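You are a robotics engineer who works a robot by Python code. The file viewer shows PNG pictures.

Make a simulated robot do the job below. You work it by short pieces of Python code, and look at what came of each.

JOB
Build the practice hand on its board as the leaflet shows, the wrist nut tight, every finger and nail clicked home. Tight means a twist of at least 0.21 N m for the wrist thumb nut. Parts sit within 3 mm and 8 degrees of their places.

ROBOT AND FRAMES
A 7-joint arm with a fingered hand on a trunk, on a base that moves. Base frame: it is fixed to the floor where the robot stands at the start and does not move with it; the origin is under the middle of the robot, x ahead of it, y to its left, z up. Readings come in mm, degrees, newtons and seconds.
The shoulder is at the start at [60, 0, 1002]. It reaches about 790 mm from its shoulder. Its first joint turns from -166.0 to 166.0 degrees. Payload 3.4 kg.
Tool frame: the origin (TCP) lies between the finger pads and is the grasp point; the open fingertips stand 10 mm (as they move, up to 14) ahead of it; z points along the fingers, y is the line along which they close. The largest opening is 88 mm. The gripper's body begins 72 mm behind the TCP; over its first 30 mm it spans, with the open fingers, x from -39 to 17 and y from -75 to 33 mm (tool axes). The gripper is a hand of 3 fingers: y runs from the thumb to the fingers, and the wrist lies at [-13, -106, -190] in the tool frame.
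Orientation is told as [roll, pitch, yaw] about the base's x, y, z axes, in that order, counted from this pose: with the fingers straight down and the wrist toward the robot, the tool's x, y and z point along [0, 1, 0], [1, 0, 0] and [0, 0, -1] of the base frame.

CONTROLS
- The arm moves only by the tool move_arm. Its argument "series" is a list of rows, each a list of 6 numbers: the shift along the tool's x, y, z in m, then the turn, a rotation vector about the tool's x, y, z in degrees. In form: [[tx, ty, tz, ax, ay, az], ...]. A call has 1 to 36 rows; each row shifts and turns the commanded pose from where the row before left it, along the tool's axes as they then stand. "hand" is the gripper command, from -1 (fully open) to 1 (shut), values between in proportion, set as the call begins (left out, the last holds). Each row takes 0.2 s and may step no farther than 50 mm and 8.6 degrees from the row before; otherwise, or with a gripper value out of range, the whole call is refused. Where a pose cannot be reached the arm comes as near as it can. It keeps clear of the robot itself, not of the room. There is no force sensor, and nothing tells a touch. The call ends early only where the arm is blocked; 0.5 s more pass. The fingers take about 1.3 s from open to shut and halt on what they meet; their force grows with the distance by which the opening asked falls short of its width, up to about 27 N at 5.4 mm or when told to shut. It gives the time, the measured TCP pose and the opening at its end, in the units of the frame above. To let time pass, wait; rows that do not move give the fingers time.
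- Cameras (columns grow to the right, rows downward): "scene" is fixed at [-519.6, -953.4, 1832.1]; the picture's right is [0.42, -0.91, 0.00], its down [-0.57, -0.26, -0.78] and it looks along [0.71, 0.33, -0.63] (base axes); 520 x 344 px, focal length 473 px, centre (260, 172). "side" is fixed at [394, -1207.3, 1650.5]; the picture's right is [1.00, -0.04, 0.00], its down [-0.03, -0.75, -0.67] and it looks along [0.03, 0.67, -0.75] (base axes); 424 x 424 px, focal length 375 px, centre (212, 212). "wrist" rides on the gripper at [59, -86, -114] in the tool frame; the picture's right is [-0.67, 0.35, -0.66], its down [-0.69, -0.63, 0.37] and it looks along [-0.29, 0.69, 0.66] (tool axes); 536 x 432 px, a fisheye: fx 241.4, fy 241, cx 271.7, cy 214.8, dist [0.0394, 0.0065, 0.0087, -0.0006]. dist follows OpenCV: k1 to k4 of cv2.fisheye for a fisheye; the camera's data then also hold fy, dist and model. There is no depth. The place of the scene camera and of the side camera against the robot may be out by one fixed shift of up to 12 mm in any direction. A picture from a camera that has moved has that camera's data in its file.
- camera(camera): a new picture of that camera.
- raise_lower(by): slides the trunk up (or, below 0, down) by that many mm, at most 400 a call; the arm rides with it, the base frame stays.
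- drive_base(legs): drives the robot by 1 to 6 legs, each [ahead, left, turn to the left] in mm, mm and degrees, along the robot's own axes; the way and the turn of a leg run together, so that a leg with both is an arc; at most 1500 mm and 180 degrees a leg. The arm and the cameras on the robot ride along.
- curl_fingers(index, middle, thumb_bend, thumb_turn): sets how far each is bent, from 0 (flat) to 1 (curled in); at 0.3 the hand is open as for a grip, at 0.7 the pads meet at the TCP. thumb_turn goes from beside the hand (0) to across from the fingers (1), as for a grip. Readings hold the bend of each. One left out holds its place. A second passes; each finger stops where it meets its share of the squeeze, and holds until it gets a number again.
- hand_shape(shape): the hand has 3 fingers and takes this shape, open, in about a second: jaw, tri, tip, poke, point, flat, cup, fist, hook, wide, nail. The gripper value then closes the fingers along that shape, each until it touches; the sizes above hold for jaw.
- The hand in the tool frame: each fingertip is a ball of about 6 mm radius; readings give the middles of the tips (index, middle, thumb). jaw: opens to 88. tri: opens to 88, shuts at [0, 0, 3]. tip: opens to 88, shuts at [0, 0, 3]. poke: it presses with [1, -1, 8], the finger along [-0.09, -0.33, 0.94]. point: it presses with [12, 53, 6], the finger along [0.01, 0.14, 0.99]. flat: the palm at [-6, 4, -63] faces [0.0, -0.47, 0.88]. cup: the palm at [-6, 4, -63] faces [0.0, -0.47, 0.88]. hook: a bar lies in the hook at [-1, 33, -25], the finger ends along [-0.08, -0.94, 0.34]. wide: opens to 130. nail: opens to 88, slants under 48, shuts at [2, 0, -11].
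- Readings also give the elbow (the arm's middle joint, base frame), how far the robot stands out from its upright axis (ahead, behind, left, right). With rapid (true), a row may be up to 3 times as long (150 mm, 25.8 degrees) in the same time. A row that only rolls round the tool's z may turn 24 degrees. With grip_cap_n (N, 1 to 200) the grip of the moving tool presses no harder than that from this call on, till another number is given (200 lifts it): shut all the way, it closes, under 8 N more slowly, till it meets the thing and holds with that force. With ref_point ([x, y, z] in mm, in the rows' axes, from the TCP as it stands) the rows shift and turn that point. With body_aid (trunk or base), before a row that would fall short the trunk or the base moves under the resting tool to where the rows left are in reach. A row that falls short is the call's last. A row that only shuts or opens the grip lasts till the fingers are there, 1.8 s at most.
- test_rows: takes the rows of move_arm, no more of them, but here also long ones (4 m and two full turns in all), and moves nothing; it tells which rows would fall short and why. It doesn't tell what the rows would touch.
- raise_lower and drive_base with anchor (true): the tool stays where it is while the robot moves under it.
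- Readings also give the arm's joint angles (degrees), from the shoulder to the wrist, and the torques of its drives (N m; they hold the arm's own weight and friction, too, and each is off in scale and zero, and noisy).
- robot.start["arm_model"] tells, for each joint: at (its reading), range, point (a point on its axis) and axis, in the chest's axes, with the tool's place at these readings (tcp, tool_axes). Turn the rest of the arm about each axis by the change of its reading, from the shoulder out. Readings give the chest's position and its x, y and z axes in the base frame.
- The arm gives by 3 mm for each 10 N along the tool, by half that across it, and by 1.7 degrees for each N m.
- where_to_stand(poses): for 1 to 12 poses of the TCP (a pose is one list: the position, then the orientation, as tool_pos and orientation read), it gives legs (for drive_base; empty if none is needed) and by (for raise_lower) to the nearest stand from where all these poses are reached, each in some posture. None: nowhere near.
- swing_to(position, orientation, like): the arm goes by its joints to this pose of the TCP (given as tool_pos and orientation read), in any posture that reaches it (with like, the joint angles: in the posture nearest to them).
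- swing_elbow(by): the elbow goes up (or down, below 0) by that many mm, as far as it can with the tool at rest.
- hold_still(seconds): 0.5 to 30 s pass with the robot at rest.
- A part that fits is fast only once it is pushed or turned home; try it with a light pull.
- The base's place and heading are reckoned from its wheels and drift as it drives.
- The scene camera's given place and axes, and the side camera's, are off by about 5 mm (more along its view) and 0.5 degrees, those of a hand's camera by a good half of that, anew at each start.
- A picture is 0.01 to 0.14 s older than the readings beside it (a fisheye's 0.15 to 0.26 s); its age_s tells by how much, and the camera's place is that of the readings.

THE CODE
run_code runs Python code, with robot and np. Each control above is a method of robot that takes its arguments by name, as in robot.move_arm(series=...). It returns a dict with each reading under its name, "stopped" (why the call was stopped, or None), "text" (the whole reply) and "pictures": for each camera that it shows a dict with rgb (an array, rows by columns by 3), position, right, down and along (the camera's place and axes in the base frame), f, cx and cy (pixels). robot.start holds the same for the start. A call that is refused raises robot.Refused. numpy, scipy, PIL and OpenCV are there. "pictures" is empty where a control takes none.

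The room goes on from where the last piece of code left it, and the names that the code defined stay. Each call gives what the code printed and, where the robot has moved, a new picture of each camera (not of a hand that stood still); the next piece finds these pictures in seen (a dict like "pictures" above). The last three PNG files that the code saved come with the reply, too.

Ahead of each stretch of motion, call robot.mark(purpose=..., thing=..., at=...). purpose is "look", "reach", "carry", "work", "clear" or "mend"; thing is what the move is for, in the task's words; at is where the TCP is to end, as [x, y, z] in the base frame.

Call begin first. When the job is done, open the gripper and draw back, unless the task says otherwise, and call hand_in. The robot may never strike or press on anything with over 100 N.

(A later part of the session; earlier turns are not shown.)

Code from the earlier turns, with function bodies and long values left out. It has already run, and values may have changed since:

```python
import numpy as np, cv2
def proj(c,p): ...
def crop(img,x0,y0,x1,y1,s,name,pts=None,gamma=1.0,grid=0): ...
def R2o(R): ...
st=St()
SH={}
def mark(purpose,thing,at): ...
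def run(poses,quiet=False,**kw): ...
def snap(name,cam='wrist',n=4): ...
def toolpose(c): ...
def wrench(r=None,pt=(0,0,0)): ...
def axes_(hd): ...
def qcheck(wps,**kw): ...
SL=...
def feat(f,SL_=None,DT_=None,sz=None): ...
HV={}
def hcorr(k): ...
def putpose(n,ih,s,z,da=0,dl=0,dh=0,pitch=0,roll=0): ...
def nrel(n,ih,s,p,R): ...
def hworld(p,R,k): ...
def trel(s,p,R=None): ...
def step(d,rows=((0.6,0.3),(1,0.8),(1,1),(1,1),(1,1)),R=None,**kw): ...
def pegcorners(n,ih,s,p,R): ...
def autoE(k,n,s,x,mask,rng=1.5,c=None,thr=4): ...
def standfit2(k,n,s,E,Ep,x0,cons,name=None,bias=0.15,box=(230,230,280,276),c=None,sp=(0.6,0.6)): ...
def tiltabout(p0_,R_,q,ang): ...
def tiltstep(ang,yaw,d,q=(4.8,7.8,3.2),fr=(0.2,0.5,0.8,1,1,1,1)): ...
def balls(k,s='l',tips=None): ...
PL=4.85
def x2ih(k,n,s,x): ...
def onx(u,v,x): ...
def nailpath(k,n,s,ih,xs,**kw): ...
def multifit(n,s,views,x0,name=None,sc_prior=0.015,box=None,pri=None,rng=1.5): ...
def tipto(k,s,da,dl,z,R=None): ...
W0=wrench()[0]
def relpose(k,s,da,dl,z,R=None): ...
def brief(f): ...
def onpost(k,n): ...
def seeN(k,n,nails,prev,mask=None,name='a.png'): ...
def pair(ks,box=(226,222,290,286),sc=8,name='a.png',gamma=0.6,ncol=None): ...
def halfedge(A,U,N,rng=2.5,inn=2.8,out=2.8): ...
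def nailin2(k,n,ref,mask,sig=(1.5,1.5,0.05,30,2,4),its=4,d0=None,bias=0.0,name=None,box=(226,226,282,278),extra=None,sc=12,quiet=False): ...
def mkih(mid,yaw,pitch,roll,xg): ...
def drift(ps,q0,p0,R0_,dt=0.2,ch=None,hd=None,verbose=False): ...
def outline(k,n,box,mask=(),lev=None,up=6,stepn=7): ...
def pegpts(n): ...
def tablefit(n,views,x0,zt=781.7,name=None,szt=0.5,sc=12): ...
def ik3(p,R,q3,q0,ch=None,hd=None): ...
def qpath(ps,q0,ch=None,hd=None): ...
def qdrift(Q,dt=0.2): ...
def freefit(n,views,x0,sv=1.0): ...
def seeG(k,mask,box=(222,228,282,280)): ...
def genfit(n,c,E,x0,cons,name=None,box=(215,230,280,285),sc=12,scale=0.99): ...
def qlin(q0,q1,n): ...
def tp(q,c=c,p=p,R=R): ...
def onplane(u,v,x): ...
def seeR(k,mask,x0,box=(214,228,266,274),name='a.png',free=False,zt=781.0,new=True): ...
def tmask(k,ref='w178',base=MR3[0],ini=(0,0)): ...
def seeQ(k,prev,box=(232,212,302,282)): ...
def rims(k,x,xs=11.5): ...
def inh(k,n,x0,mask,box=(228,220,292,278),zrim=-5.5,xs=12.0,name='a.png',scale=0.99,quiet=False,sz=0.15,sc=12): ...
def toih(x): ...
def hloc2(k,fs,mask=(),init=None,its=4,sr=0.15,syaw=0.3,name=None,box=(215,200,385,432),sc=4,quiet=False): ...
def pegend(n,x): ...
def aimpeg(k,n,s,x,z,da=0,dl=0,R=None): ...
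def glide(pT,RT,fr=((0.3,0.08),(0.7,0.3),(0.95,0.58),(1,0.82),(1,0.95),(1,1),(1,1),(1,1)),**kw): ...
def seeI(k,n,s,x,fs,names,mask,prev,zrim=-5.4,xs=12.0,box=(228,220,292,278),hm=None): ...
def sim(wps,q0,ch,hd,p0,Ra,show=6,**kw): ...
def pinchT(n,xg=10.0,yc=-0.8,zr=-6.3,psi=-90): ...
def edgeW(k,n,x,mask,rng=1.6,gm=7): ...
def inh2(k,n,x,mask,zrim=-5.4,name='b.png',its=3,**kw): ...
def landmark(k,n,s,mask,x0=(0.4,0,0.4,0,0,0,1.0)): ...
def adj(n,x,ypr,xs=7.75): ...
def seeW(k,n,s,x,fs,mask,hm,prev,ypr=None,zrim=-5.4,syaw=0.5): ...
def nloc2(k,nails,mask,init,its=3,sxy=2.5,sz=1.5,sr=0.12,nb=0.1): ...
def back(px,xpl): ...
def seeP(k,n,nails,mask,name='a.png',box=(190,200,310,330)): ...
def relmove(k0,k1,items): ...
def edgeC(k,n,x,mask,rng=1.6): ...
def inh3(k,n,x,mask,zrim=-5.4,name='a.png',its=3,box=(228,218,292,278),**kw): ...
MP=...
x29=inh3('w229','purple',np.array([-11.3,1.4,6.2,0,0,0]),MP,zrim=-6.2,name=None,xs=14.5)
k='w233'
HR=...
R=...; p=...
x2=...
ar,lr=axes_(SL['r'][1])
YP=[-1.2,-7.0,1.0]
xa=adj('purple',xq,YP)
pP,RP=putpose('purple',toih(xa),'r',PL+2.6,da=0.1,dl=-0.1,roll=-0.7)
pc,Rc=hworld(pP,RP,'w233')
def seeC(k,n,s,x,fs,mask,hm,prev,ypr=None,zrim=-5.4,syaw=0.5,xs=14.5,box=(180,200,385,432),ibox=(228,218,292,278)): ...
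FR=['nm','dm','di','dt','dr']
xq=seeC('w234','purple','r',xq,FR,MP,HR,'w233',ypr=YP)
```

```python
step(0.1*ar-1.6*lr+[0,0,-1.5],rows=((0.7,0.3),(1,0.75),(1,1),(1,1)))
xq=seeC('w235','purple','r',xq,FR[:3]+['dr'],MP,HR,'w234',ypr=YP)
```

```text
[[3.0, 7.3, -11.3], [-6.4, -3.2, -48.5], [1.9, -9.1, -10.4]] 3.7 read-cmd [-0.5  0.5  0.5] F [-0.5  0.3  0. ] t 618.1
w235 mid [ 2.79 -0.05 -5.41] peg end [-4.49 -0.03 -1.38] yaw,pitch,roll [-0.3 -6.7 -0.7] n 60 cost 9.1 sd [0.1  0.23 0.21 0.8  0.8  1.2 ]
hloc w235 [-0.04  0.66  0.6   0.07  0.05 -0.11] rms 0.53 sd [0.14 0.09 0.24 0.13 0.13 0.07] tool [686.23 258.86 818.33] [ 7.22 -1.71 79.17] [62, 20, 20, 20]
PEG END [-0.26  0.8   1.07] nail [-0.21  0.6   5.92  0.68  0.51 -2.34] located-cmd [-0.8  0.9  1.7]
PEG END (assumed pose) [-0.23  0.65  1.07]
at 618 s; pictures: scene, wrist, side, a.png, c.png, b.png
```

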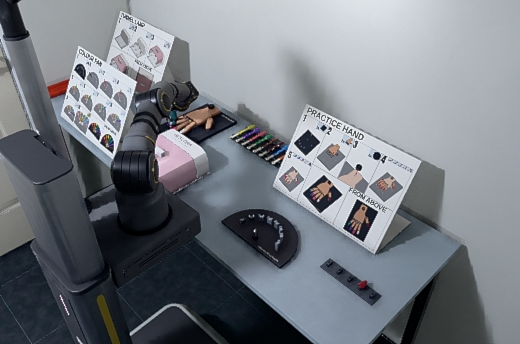

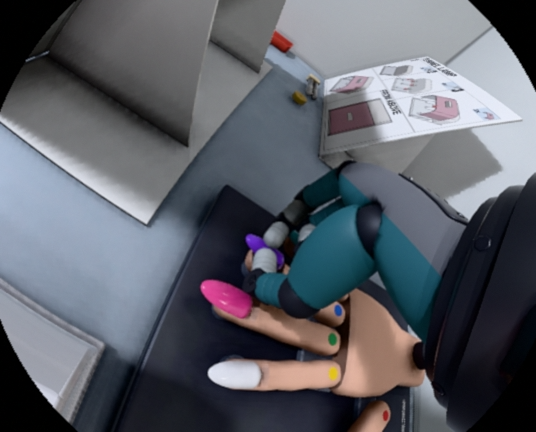

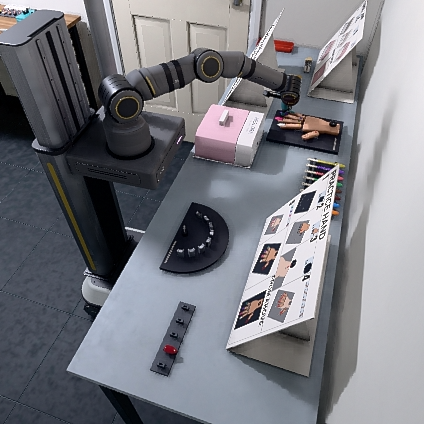

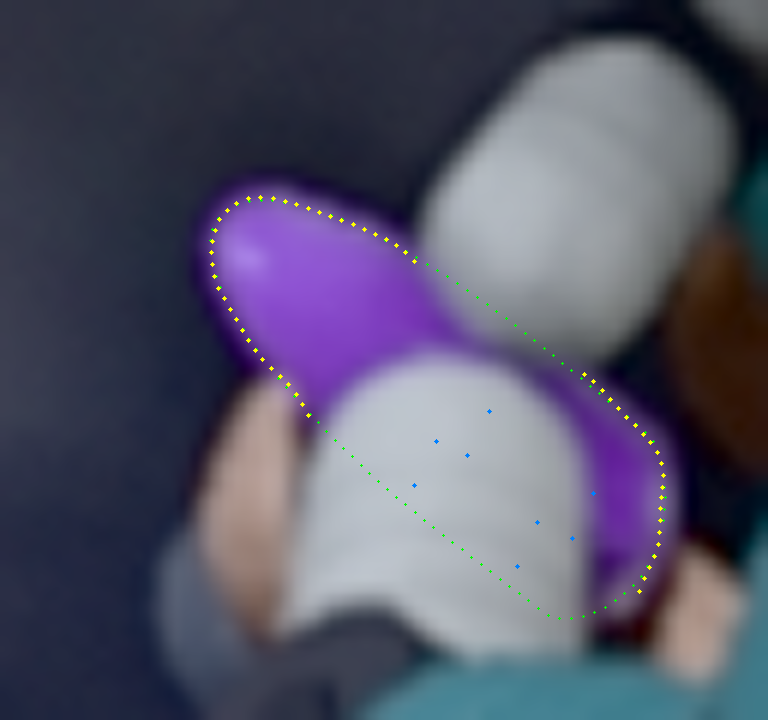

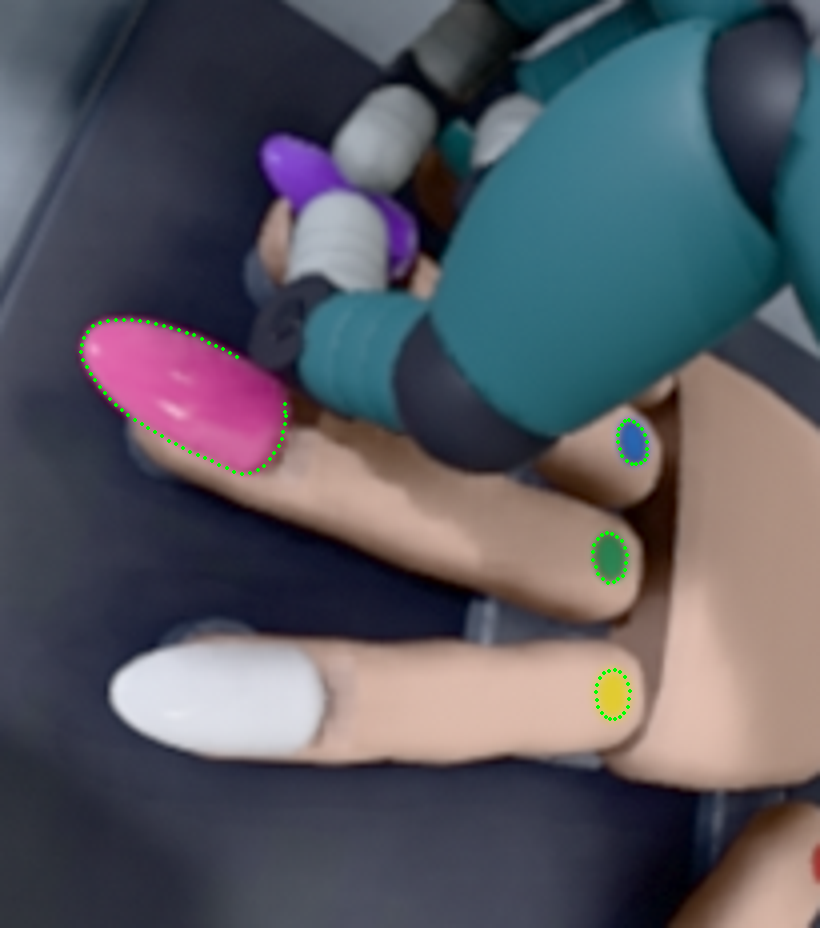

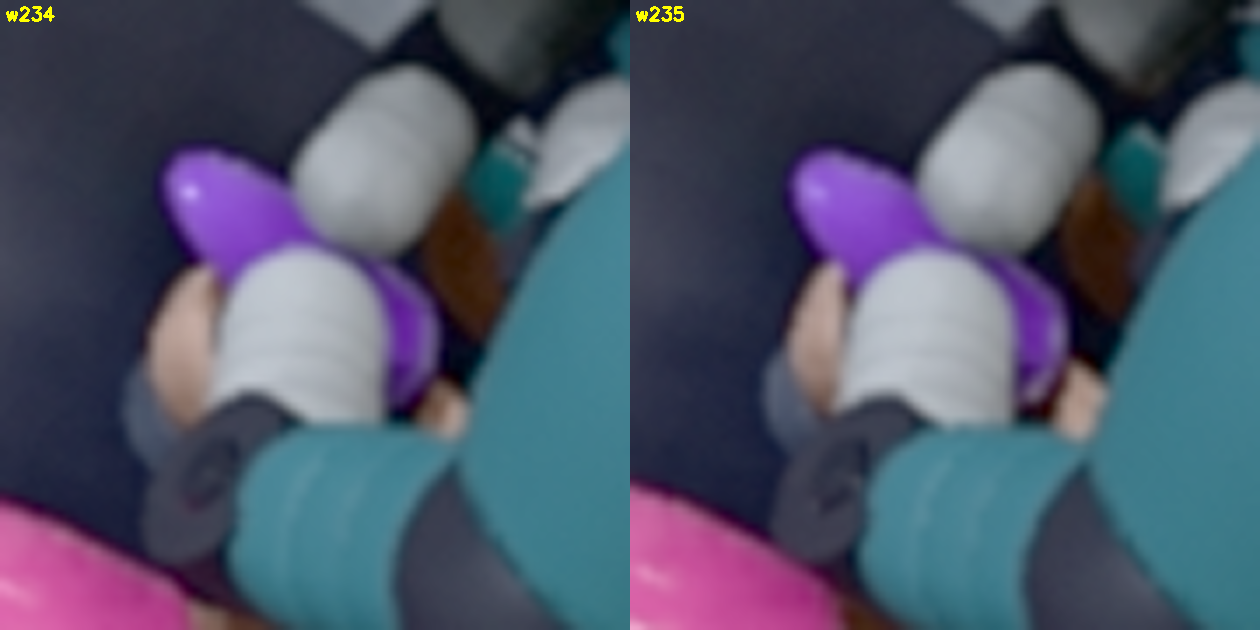

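```python
step(0.1*ar-1.1*lr+[0,0,-0.7],rows=((0.8,0.3),(1,1),(1,1)))
xq=seeC('w236','purple','r',xq,FR[:3]+['dr'],MP,HR,'w235',ypr=YP)
```

```text
[[3.0, 7.3, -11.3], [-6.4, -3.2, -48.5], [1.9, -9.1, -10.4]] 3.7 read-cmd [-0.8 -0.   1.3] F [ 0.9  1.4 -0.3] t 618.7
w236 mid [ 2.83  0.   -5.4 ] peg end [-4.4   0.07 -1.3 ] yaw,pitch,roll [ 0.6 -6.1  0.1] n 60 cost 6.8 sd [0.1  0.21 0.2  0.73 0.74 1.22]
hloc w236 [ 0.55  0.88  0.88  0.14  0.01 -0.1 ] rms 0.54 sd [0.15 0.09 0.24 0.14 0.13 0.07] tool [685.82 257.11 817.43] [ 7.23 -1.75 79.16] [58, 20, 20, 20]
PEG END [-0.4 -0.9  0.1] nail [-0.31 -1.04  4.95  1.63  1.11 -1.71] located-cmd [-1.1  0.2  1.5]
PEG END (assumed pose) [-0.33 -0.99  0.1 ]
at 619 s; pictures: scene, wrist, side, a.png, c.png, b.png
```

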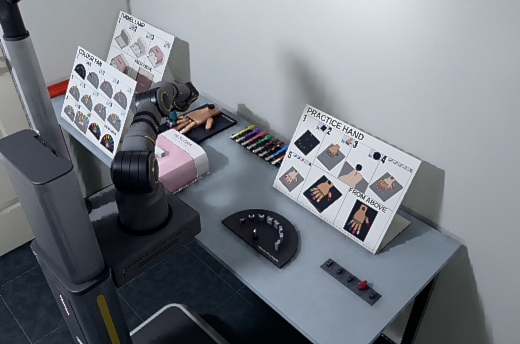

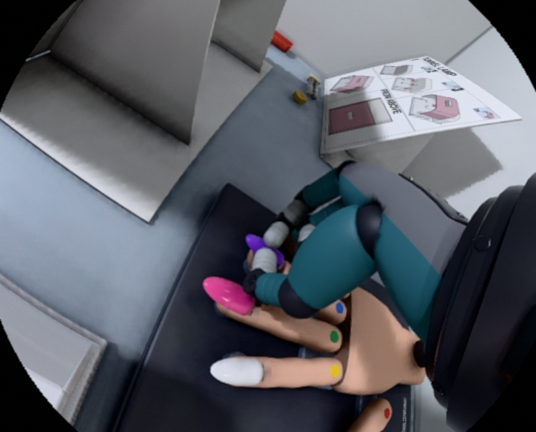

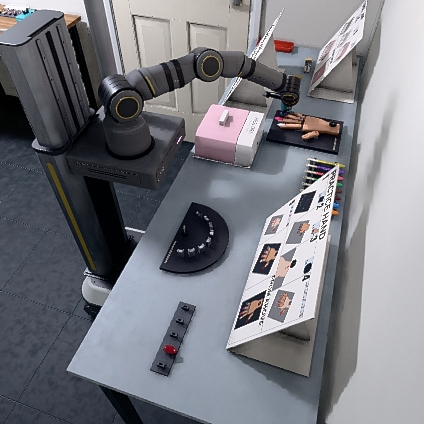

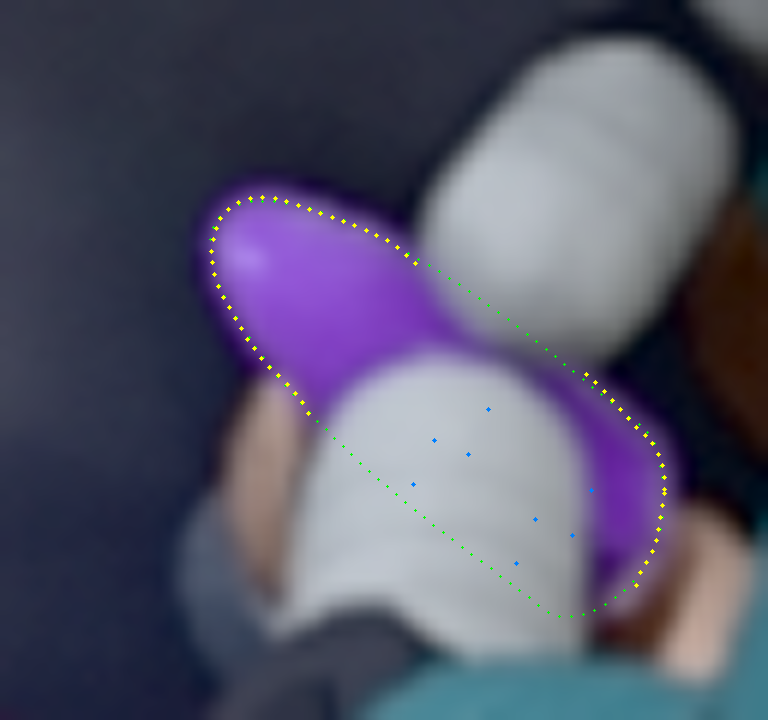

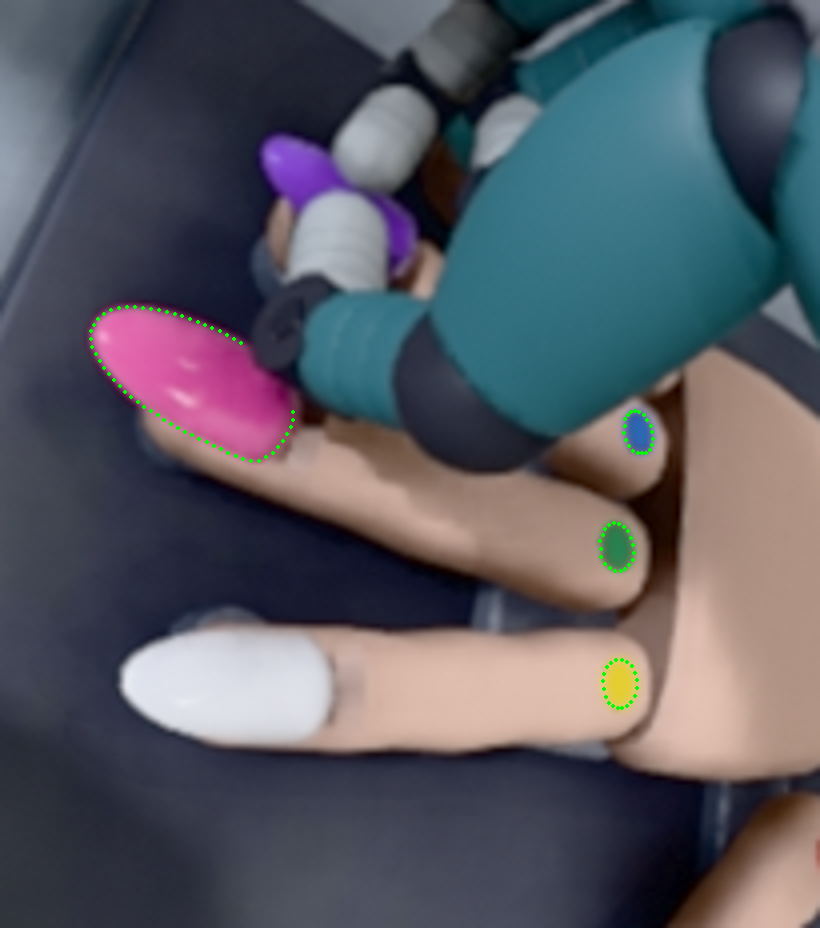

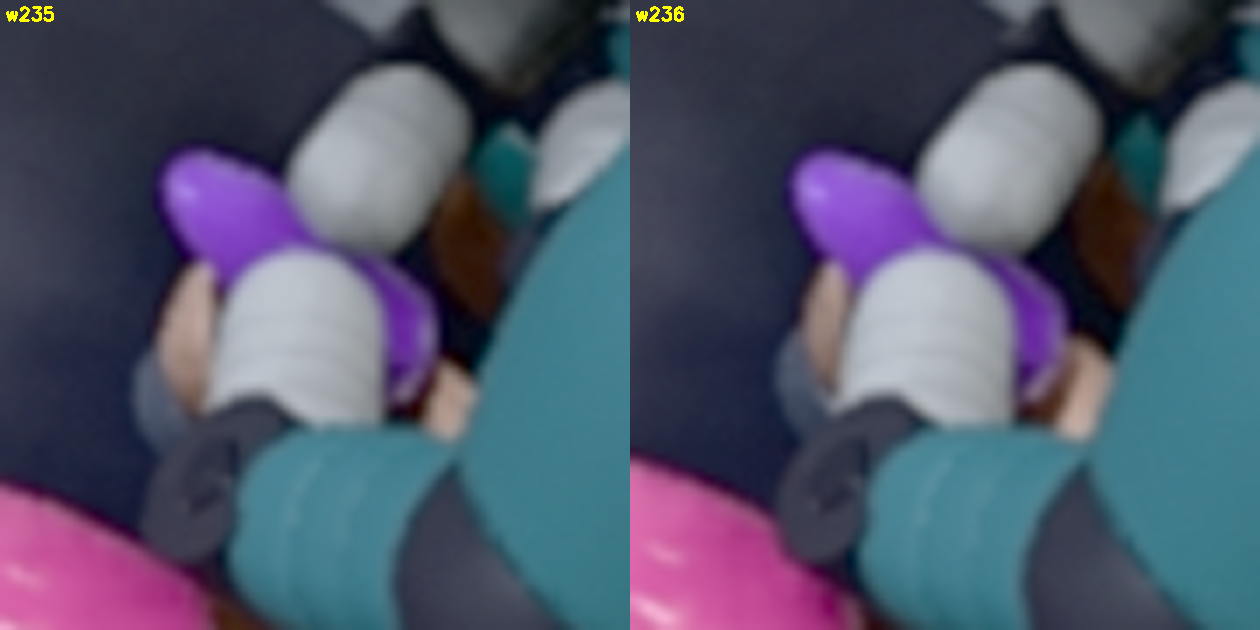

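```python
step(0.3*ar+0.7*lr+[0,0,-0.3],rows=((1,0.5),(1,1),(1,1)))
xq=seeC('w237','purple','r',xq,FR[:3]+['dr'],MP,HR,'w236',ypr=YP)
p,R=toolpose(hcorr('w237')); e=trel('r',p+R@pegend('purple',adj('purple',xq,YP)))
if abs(e[0]+0.1)<0.35 and abs(e[1]+0.35)<0.3:
    step([0,0,-2.4],rows=((1,0.3),(1,0.65),(1,1),(1,1)))
    xq=seeC('w238','purple','r',xq,FR[:3]+['dr'],MP,HR,'w237',ypr=YP)
```

```text
[[3.0, 7.3, -11.3], [-6.4, -3.2, -48.5], [1.9, -9.1, -10.4]] 3.7 read-cmd [-0.2 -0.3  2.6] F [ 0.4  0.9 -0.9] t 619.8
w237 mid [ 2.89  0.02 -5.41] peg end [-4.27  0.18 -1.2 ] yaw,pitch,roll [ 2.1 -5.2  1.2] n 60 cost 6.7 sd [0.1  0.23 0.19 0.74 0.68 1.14]
hloc w237 [-0.58  1.63  0.06  0.17 -0.01  0.05] rms 0.6 sd [0.14 0.09 0.24 0.15 0.13 0.07] tool [686.22 258.24 816.29] [ 7.21 -1.78 79.2 ] [59, 20, 20, 20]
PEG END [-0.38  0.41 -1.11] nail [-0.22  0.35  3.74  3.24  1.9  -0.86] located-cmd [-1.1  0.7  0.6]
PEG END (assumed pose) [-0.24  0.4  -1.11]
at 620 s; pictures: scene, wrist, side, a.png, c.png, b.png
```

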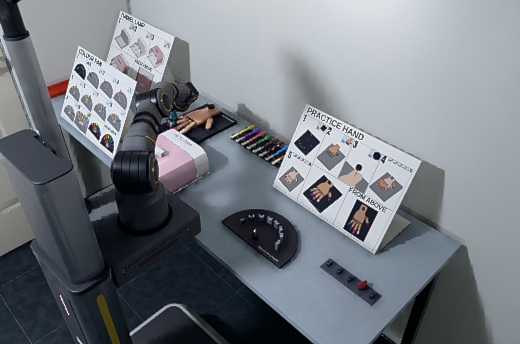

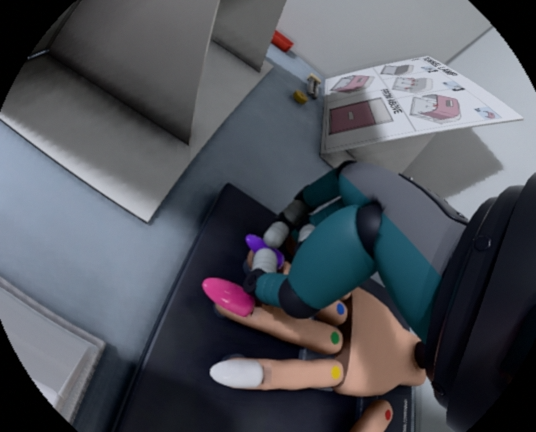

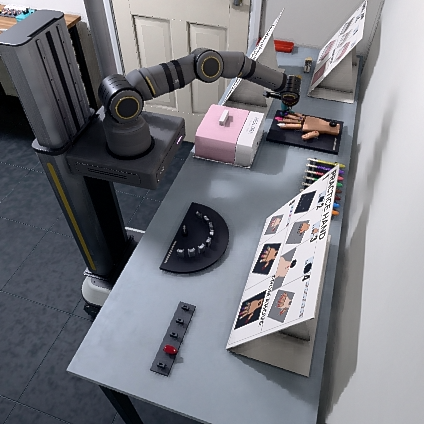

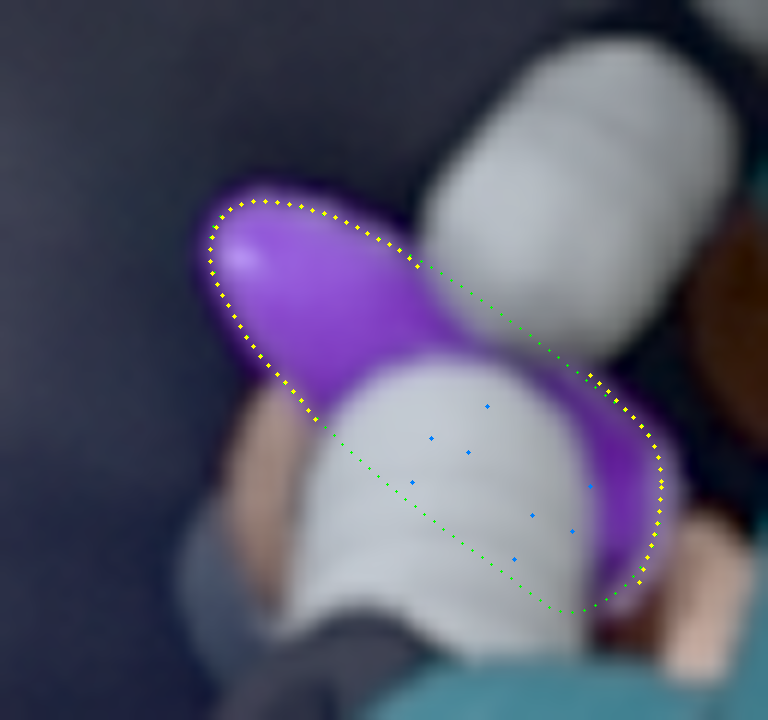

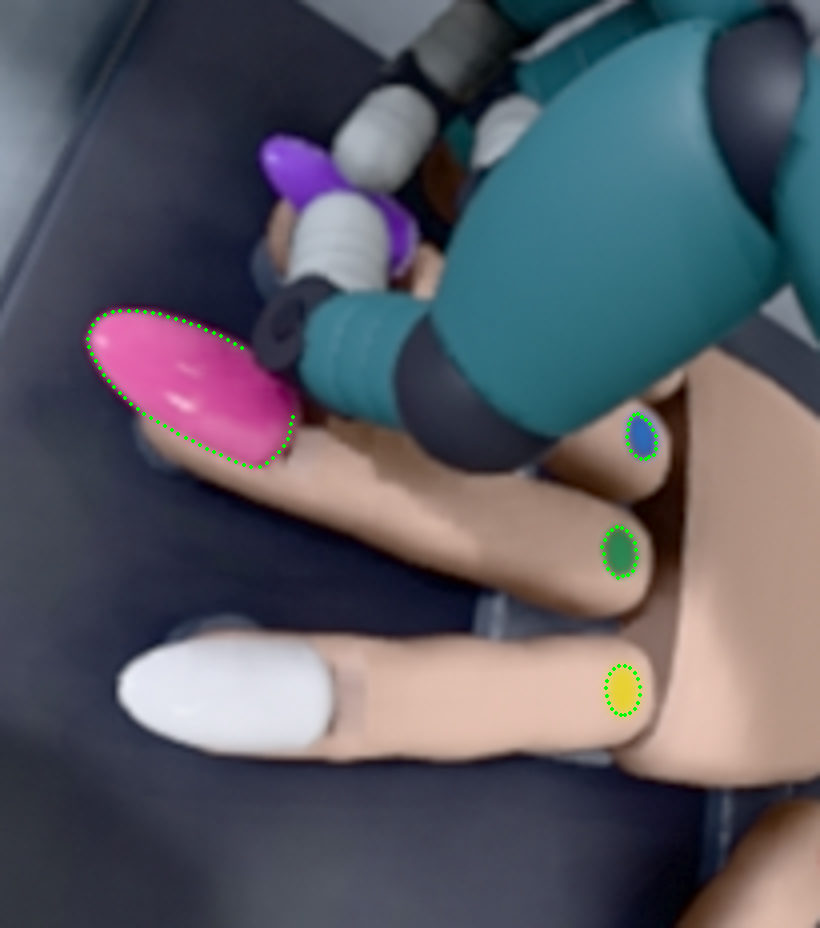

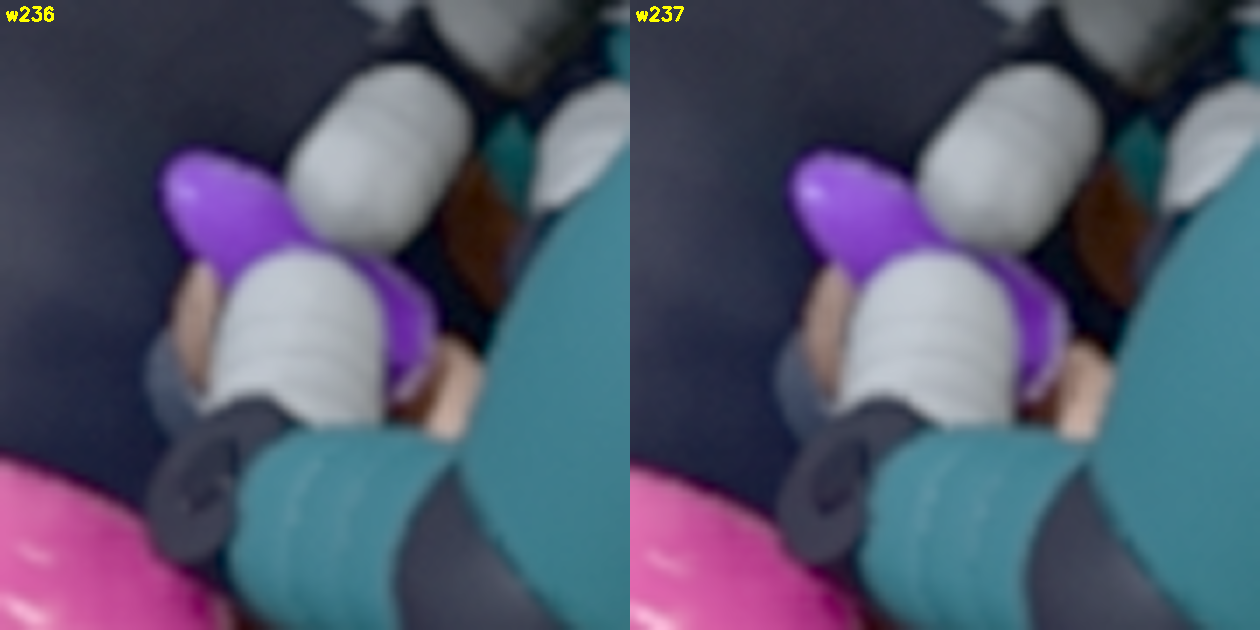

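```python
step(0.1*ar-0.35*lr+[0,0,-2.2],rows=((1,0.3),(1,0.65),(1,1),(1,1)))
xq=seeC('w238','purple','r',xq,FR[:3]+['dr'],MP,HR,'w237',ypr=YP)
```

```text
[[3.0, 7.3, -11.3], [-6.4, -3.2, -48.5], [1.9, -9.1, -10.4]] 3.7 read-cmd [-0.2  0.5  3.1] F [-1.5  1.5  0.2] t 620.6
w238 mid [ 2.9  -0.03 -5.41] peg end [-4.25  0.18 -1.19] yaw,pitch,roll [ 2.4 -5.1  1.1] n 60 cost 8.5 sd [0.1  0.24 0.19 0.76 0.68 1.15]
hloc w238 [-0.75  0.61 -0.34  0.08  0.02 -0.05] rms 0.52 sd [0.15 0.09 0.23 0.13 0.13 0.07] tool [685.7  257.55 815.88] [ 7.16 -1.78 79.19] [56, 20, 20, 20]
PEG END [-0.77 -0.38 -1.53] nail [-0.59 -0.46  3.31  3.48  1.96 -0.99] located-cmd [-1.6  0.4  2.4]
PEG END (assumed pose) [-0.61 -0.4  -1.54]
at 621 s; pictures: scene, wrist, side, a.png, c.png, b.png
```

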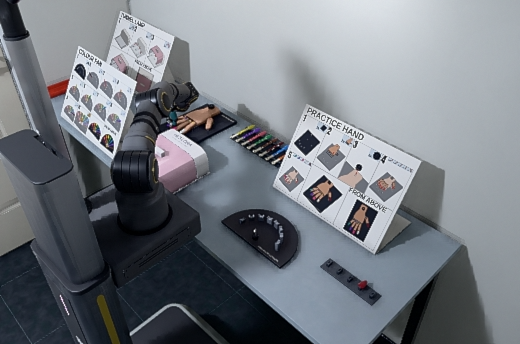

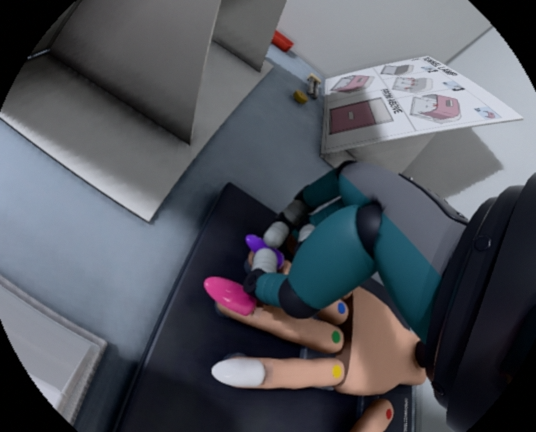

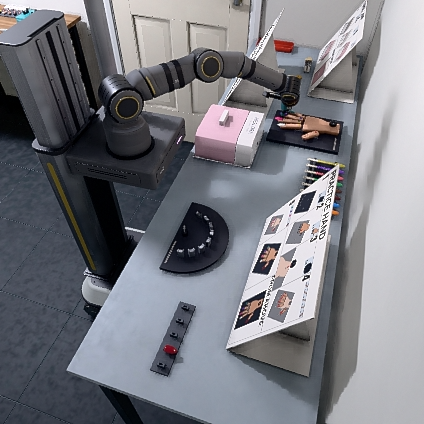

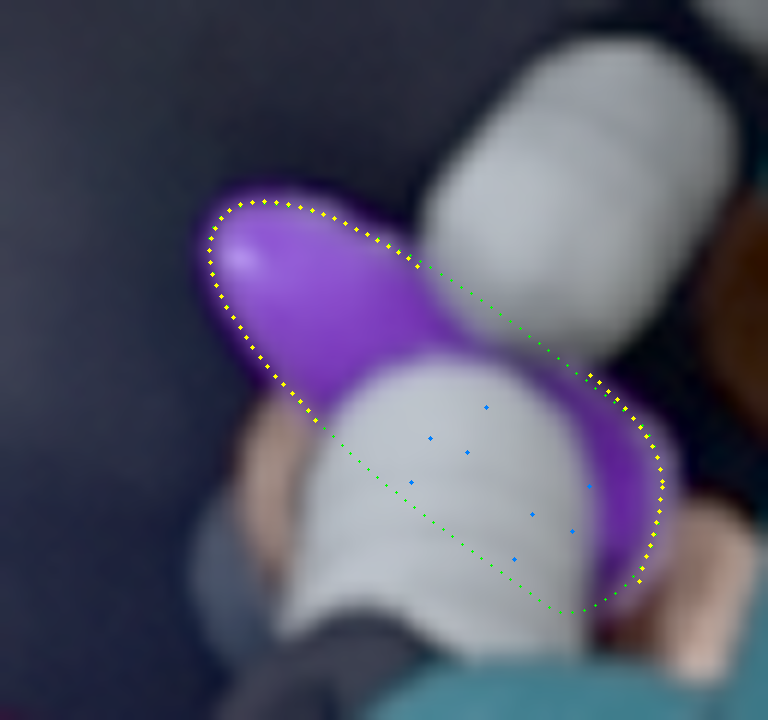

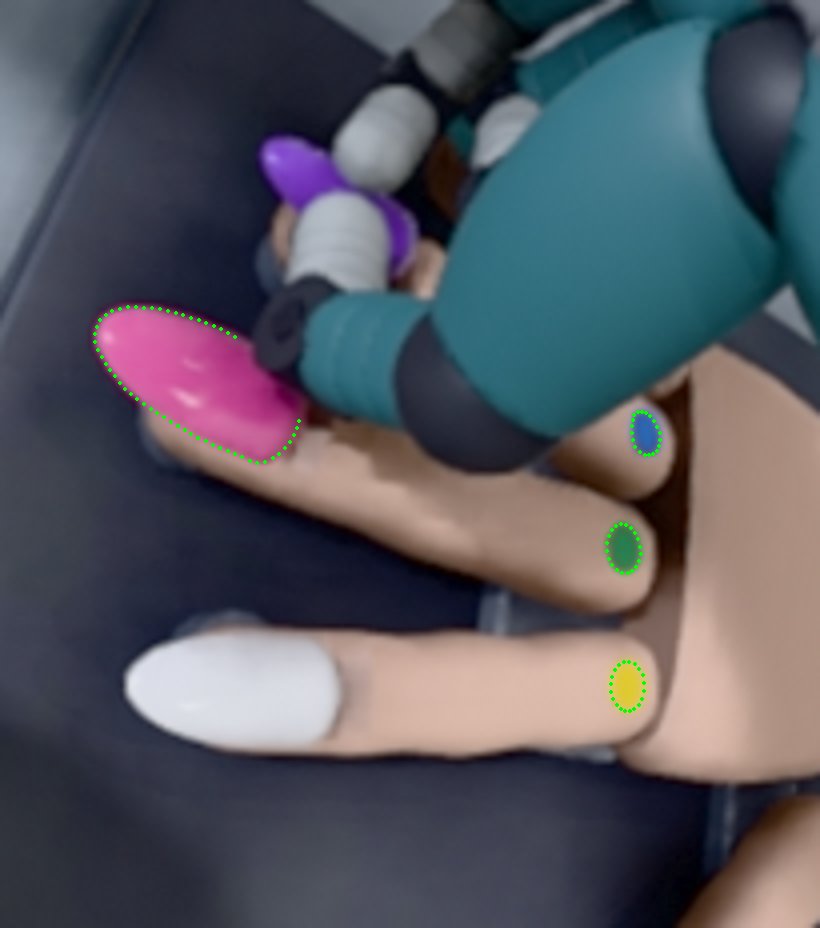

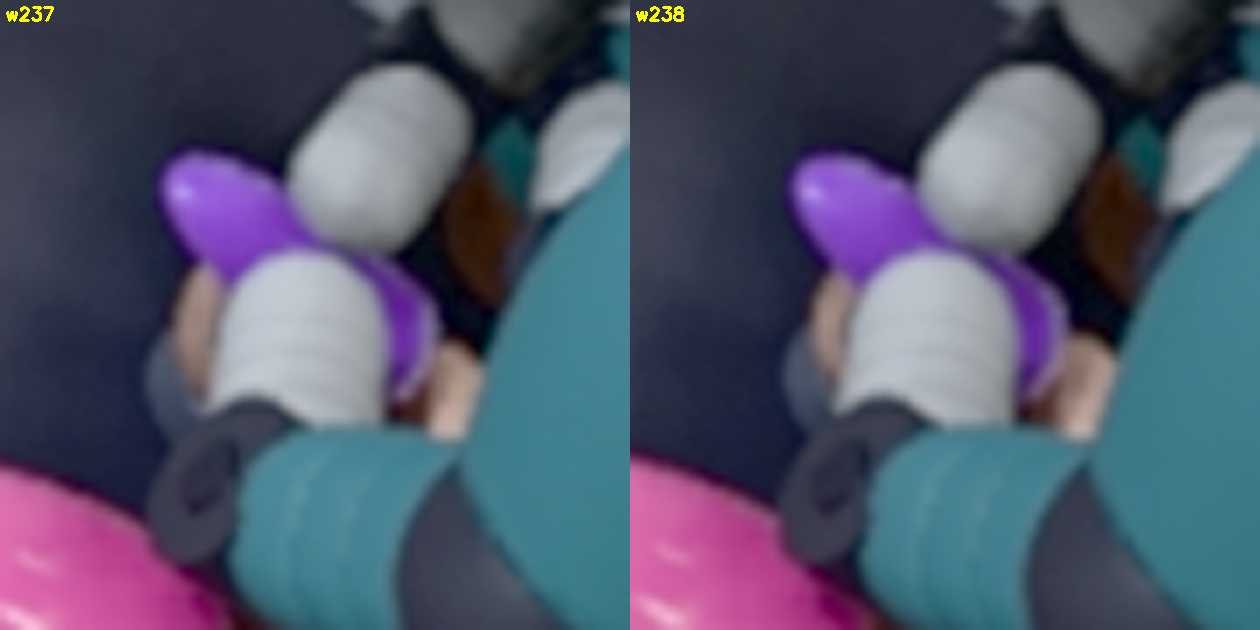

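```python
step(0.5*ar+0.1*lr+[0,0,-1.4],rows=((1,0.3),(1,0.7),(1,1),(1,1)))
xq=seeC('w239','purple','r',xq,FR[:3]+['dr'],MP,HR,'w238',ypr=YP)
```

```text
[[3.0, 7.3, -11.3], [-6.4, -3.2, -48.5], [2.0, -9.1, -11.5]] 3.8 read-cmd [ 0.7 -0.4  1.8] F [0.5 3.1 0.6] t 621.6
w239 mid [ 2.9  0.3 -5.4] peg end [-4.24  0.61 -1.15] yaw,pitch,roll [ 2.2 -5.  -0.4] n 58 cost 6.9 sd [0.1  0.22 0.19 0.73 0.69 1.21]
hloc w239 [-1.72  0.51 -1.11  0.18 -0.   -0.05] rms 0.53 sd [0.15 0.09 0.23 0.15 0.13 0.07] tool [686.36 257.18 814.79] [ 7.14 -1.86 79.19] [57, 20, 20, 20]
PEG END [-0.08 -0.18 -2.64] nail [ 0.11 -0.39  2.21  3.3   2.08 -2.56] located-cmd [-1.5  0.1  2.7]
PEG END (assumed pose) [ 0.1  -0.33 -2.64]
at 622 s; pictures: scene, wrist, side, a.png, c.png, b.png
```

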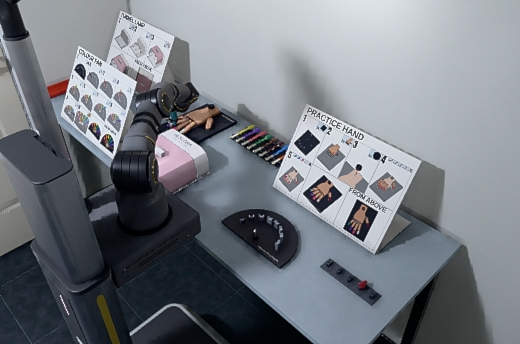

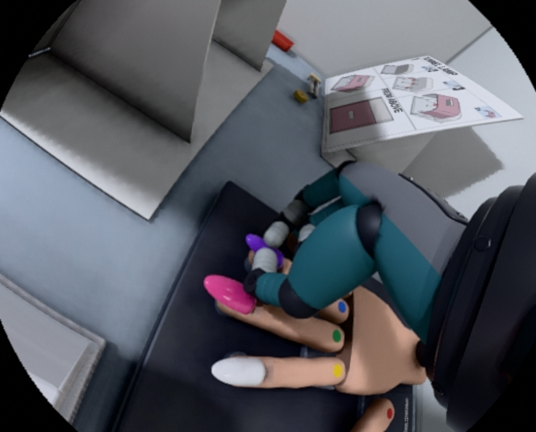

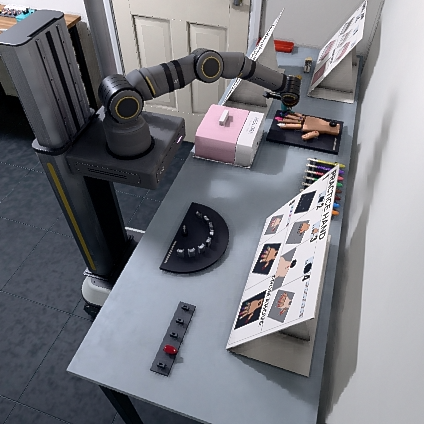

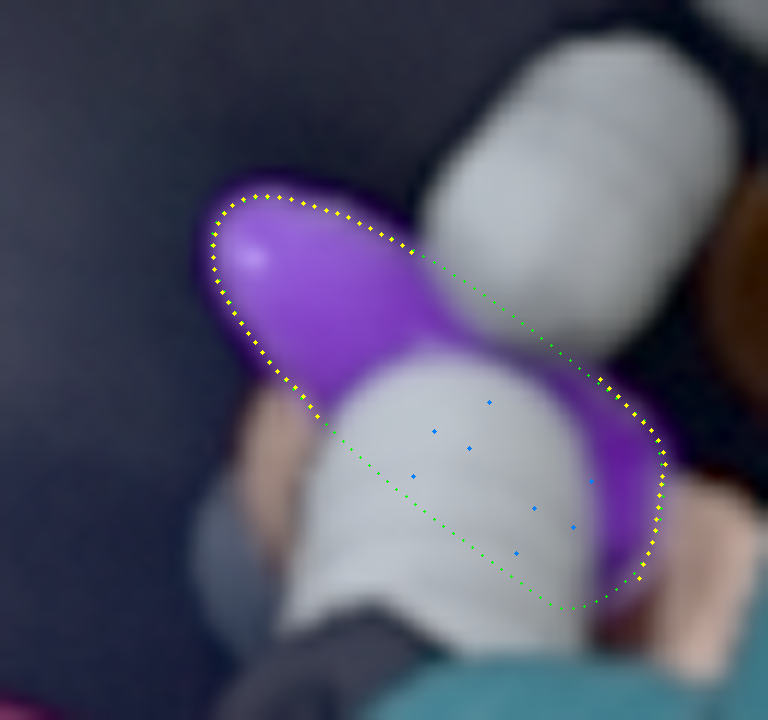

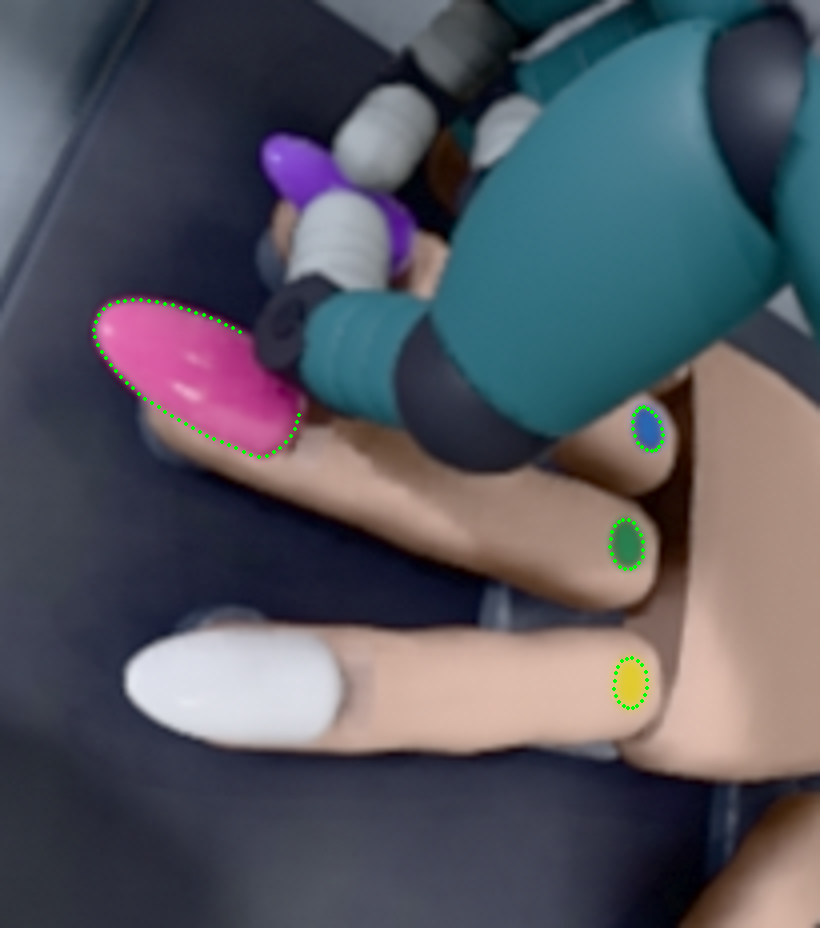

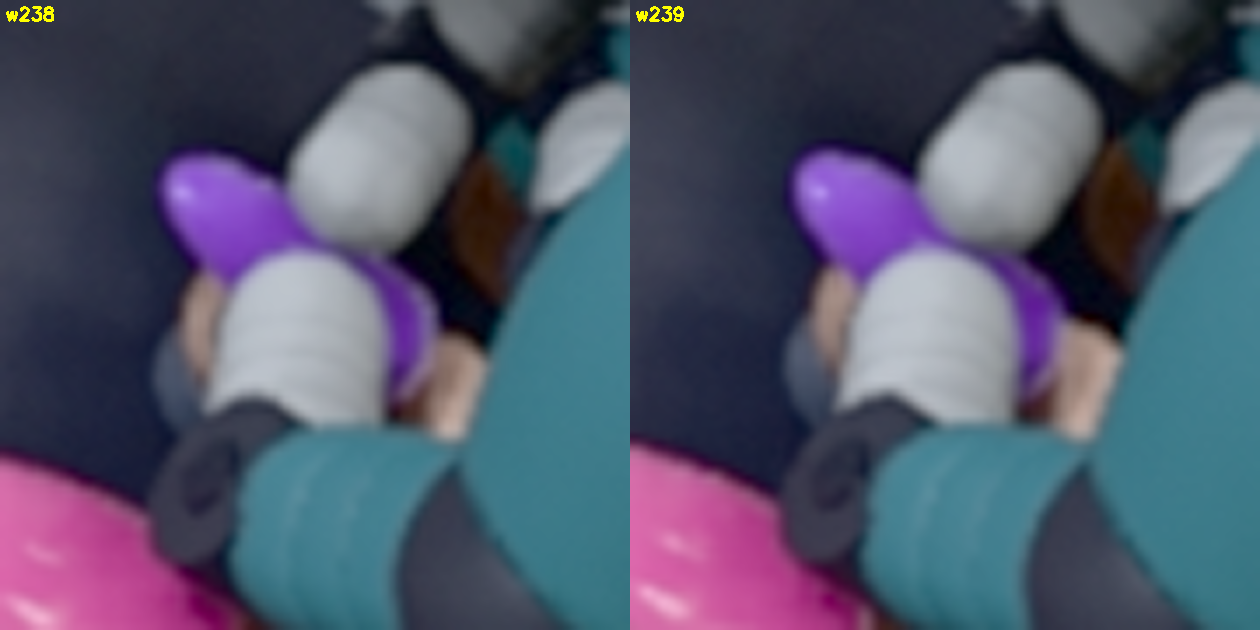

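```python
step(0.3*lr+[0,0,-1.7],rows=((1,0.5),(1,1),(1,1)))
xq=seeC('w240','purple','r',xq,FR[:3]+['dr'],MP,HR,'w239',ypr=YP)
```

```text
[[3.1, 7.1, -10.1], [-6.4, -3.2, -48.5], [2.0, -9.1, -11.5]] 4.1 read-cmd [-0.   0.7  3.3] F [-1.9 -2.2  3.3] t 622.3
w240 mid [ 2.93  0.42 -5.41] peg end [-4.22  0.65 -1.19] yaw,pitch,roll [ 2.5 -5.2  1. ] n 58 cost 7.1 sd [0.1  0.25 0.2  0.81 0.72 1.17]
hloc w240 [-1.42 -0.19 -1.12  0.22 -0.03 -0.09] rms 0.51 sd [0.15 0.09 0.23 0.15 0.13 0.07] tool [686.29 257.16 813.76] [ 7.14 -1.79 79.13] [56, 20, 20, 20]
PEG END [-0.15 -0.18 -3.63] nail [ 0.01 -0.26  1.21  3.5   1.88 -1.09] located-cmd [-1.6 -0.3  3.4]
PEG END (assumed pose) [-0.   -0.2  -3.64]
at 622 s; pictures: scene, wrist, side, a.png, c.png, b.png
```

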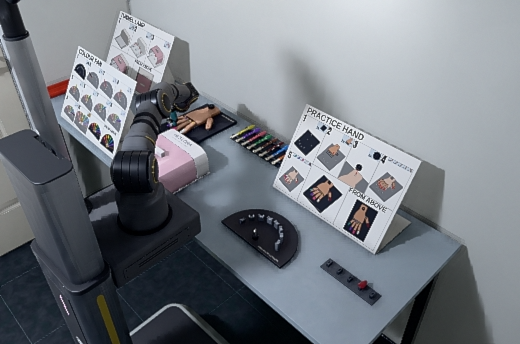

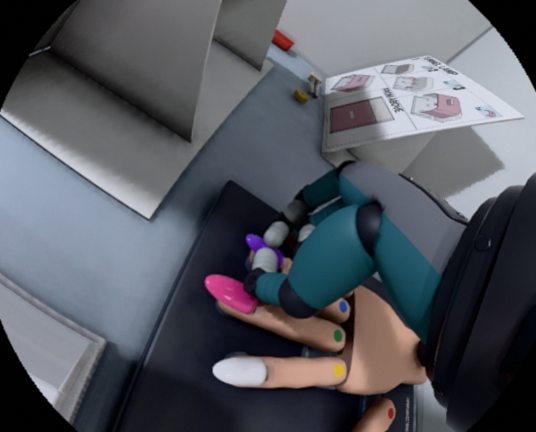

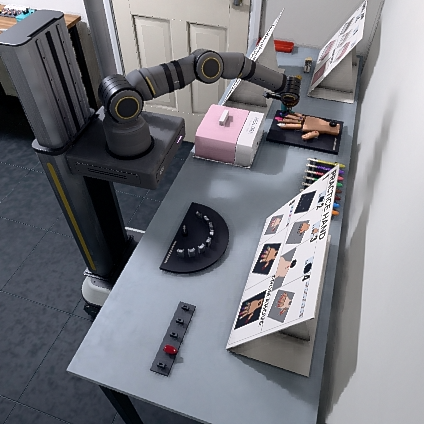

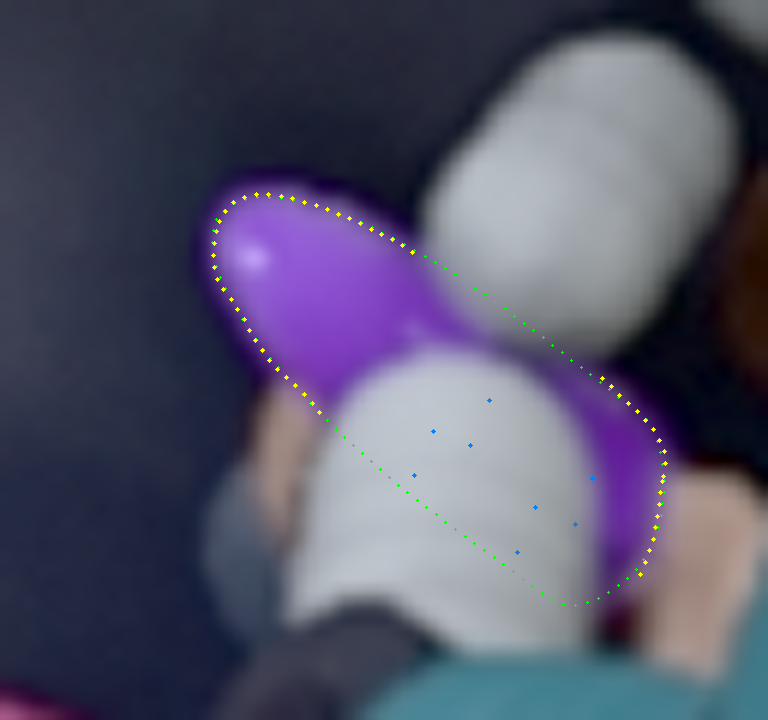

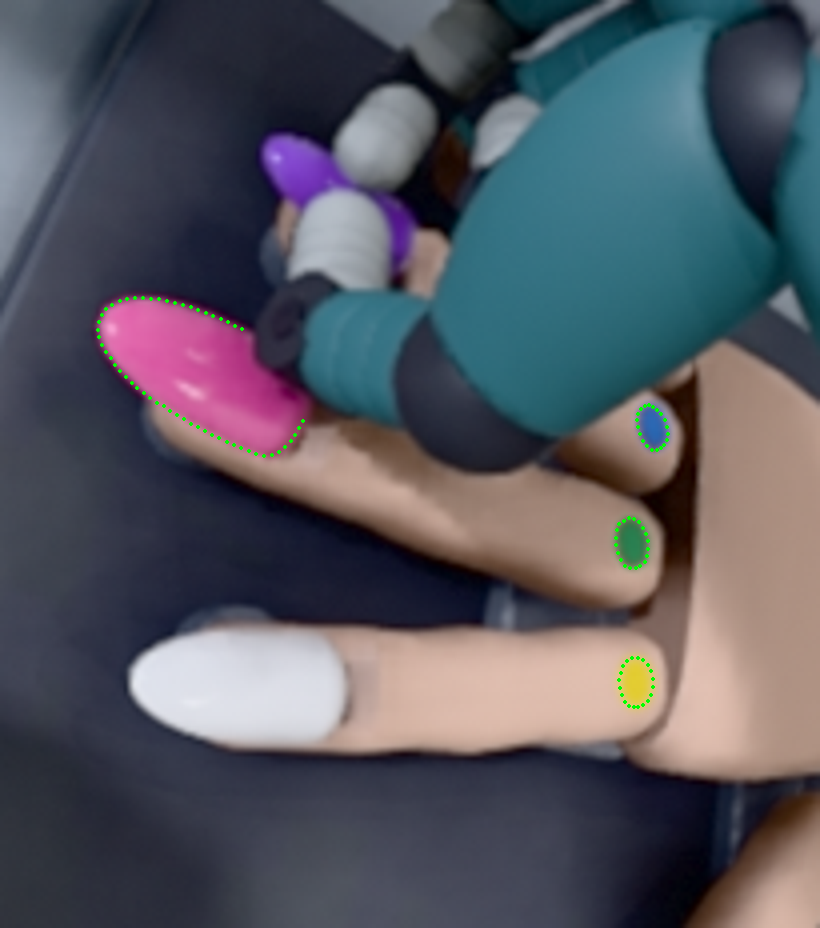

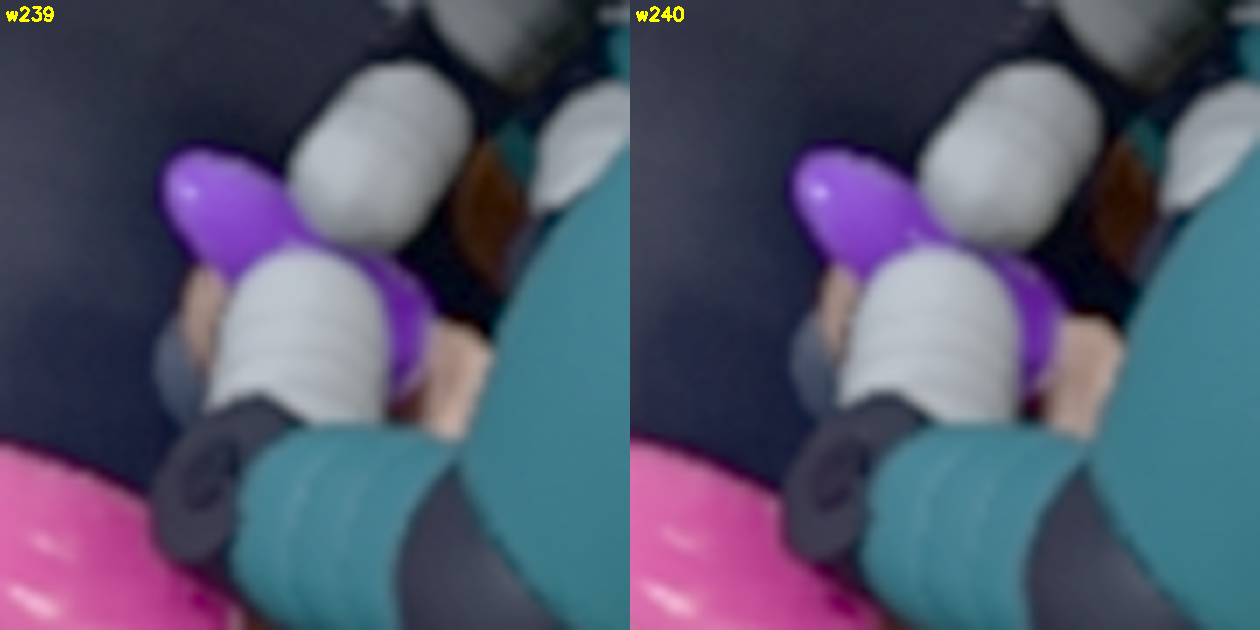

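```python
pU,RU=relpose('w240','r',-2.5,0.5,30)
mark('clear','purple nail',pU)
pa=st.cp.copy(); Ra=st.cR.copy()
run([(pa+[0,0,z],Ra) for z in (0.5,1.4,2.2,3.0)],quiet=True,hand=1-2*12.5/88)
snap('w241'); print(st.r['fingertips'],st.r['width'])
pair(['w240','w241'],box=(222,212,312,302),sc=7,name='b.png',gamma=0.6)
```

```text
[[2.9, 11.7, -9.9], [-6.4, -3.2, -48.5], [1.2, -16.4, -11.7]] 14.6
at 625 s; pictures: scene, wrist, side, b.png
```

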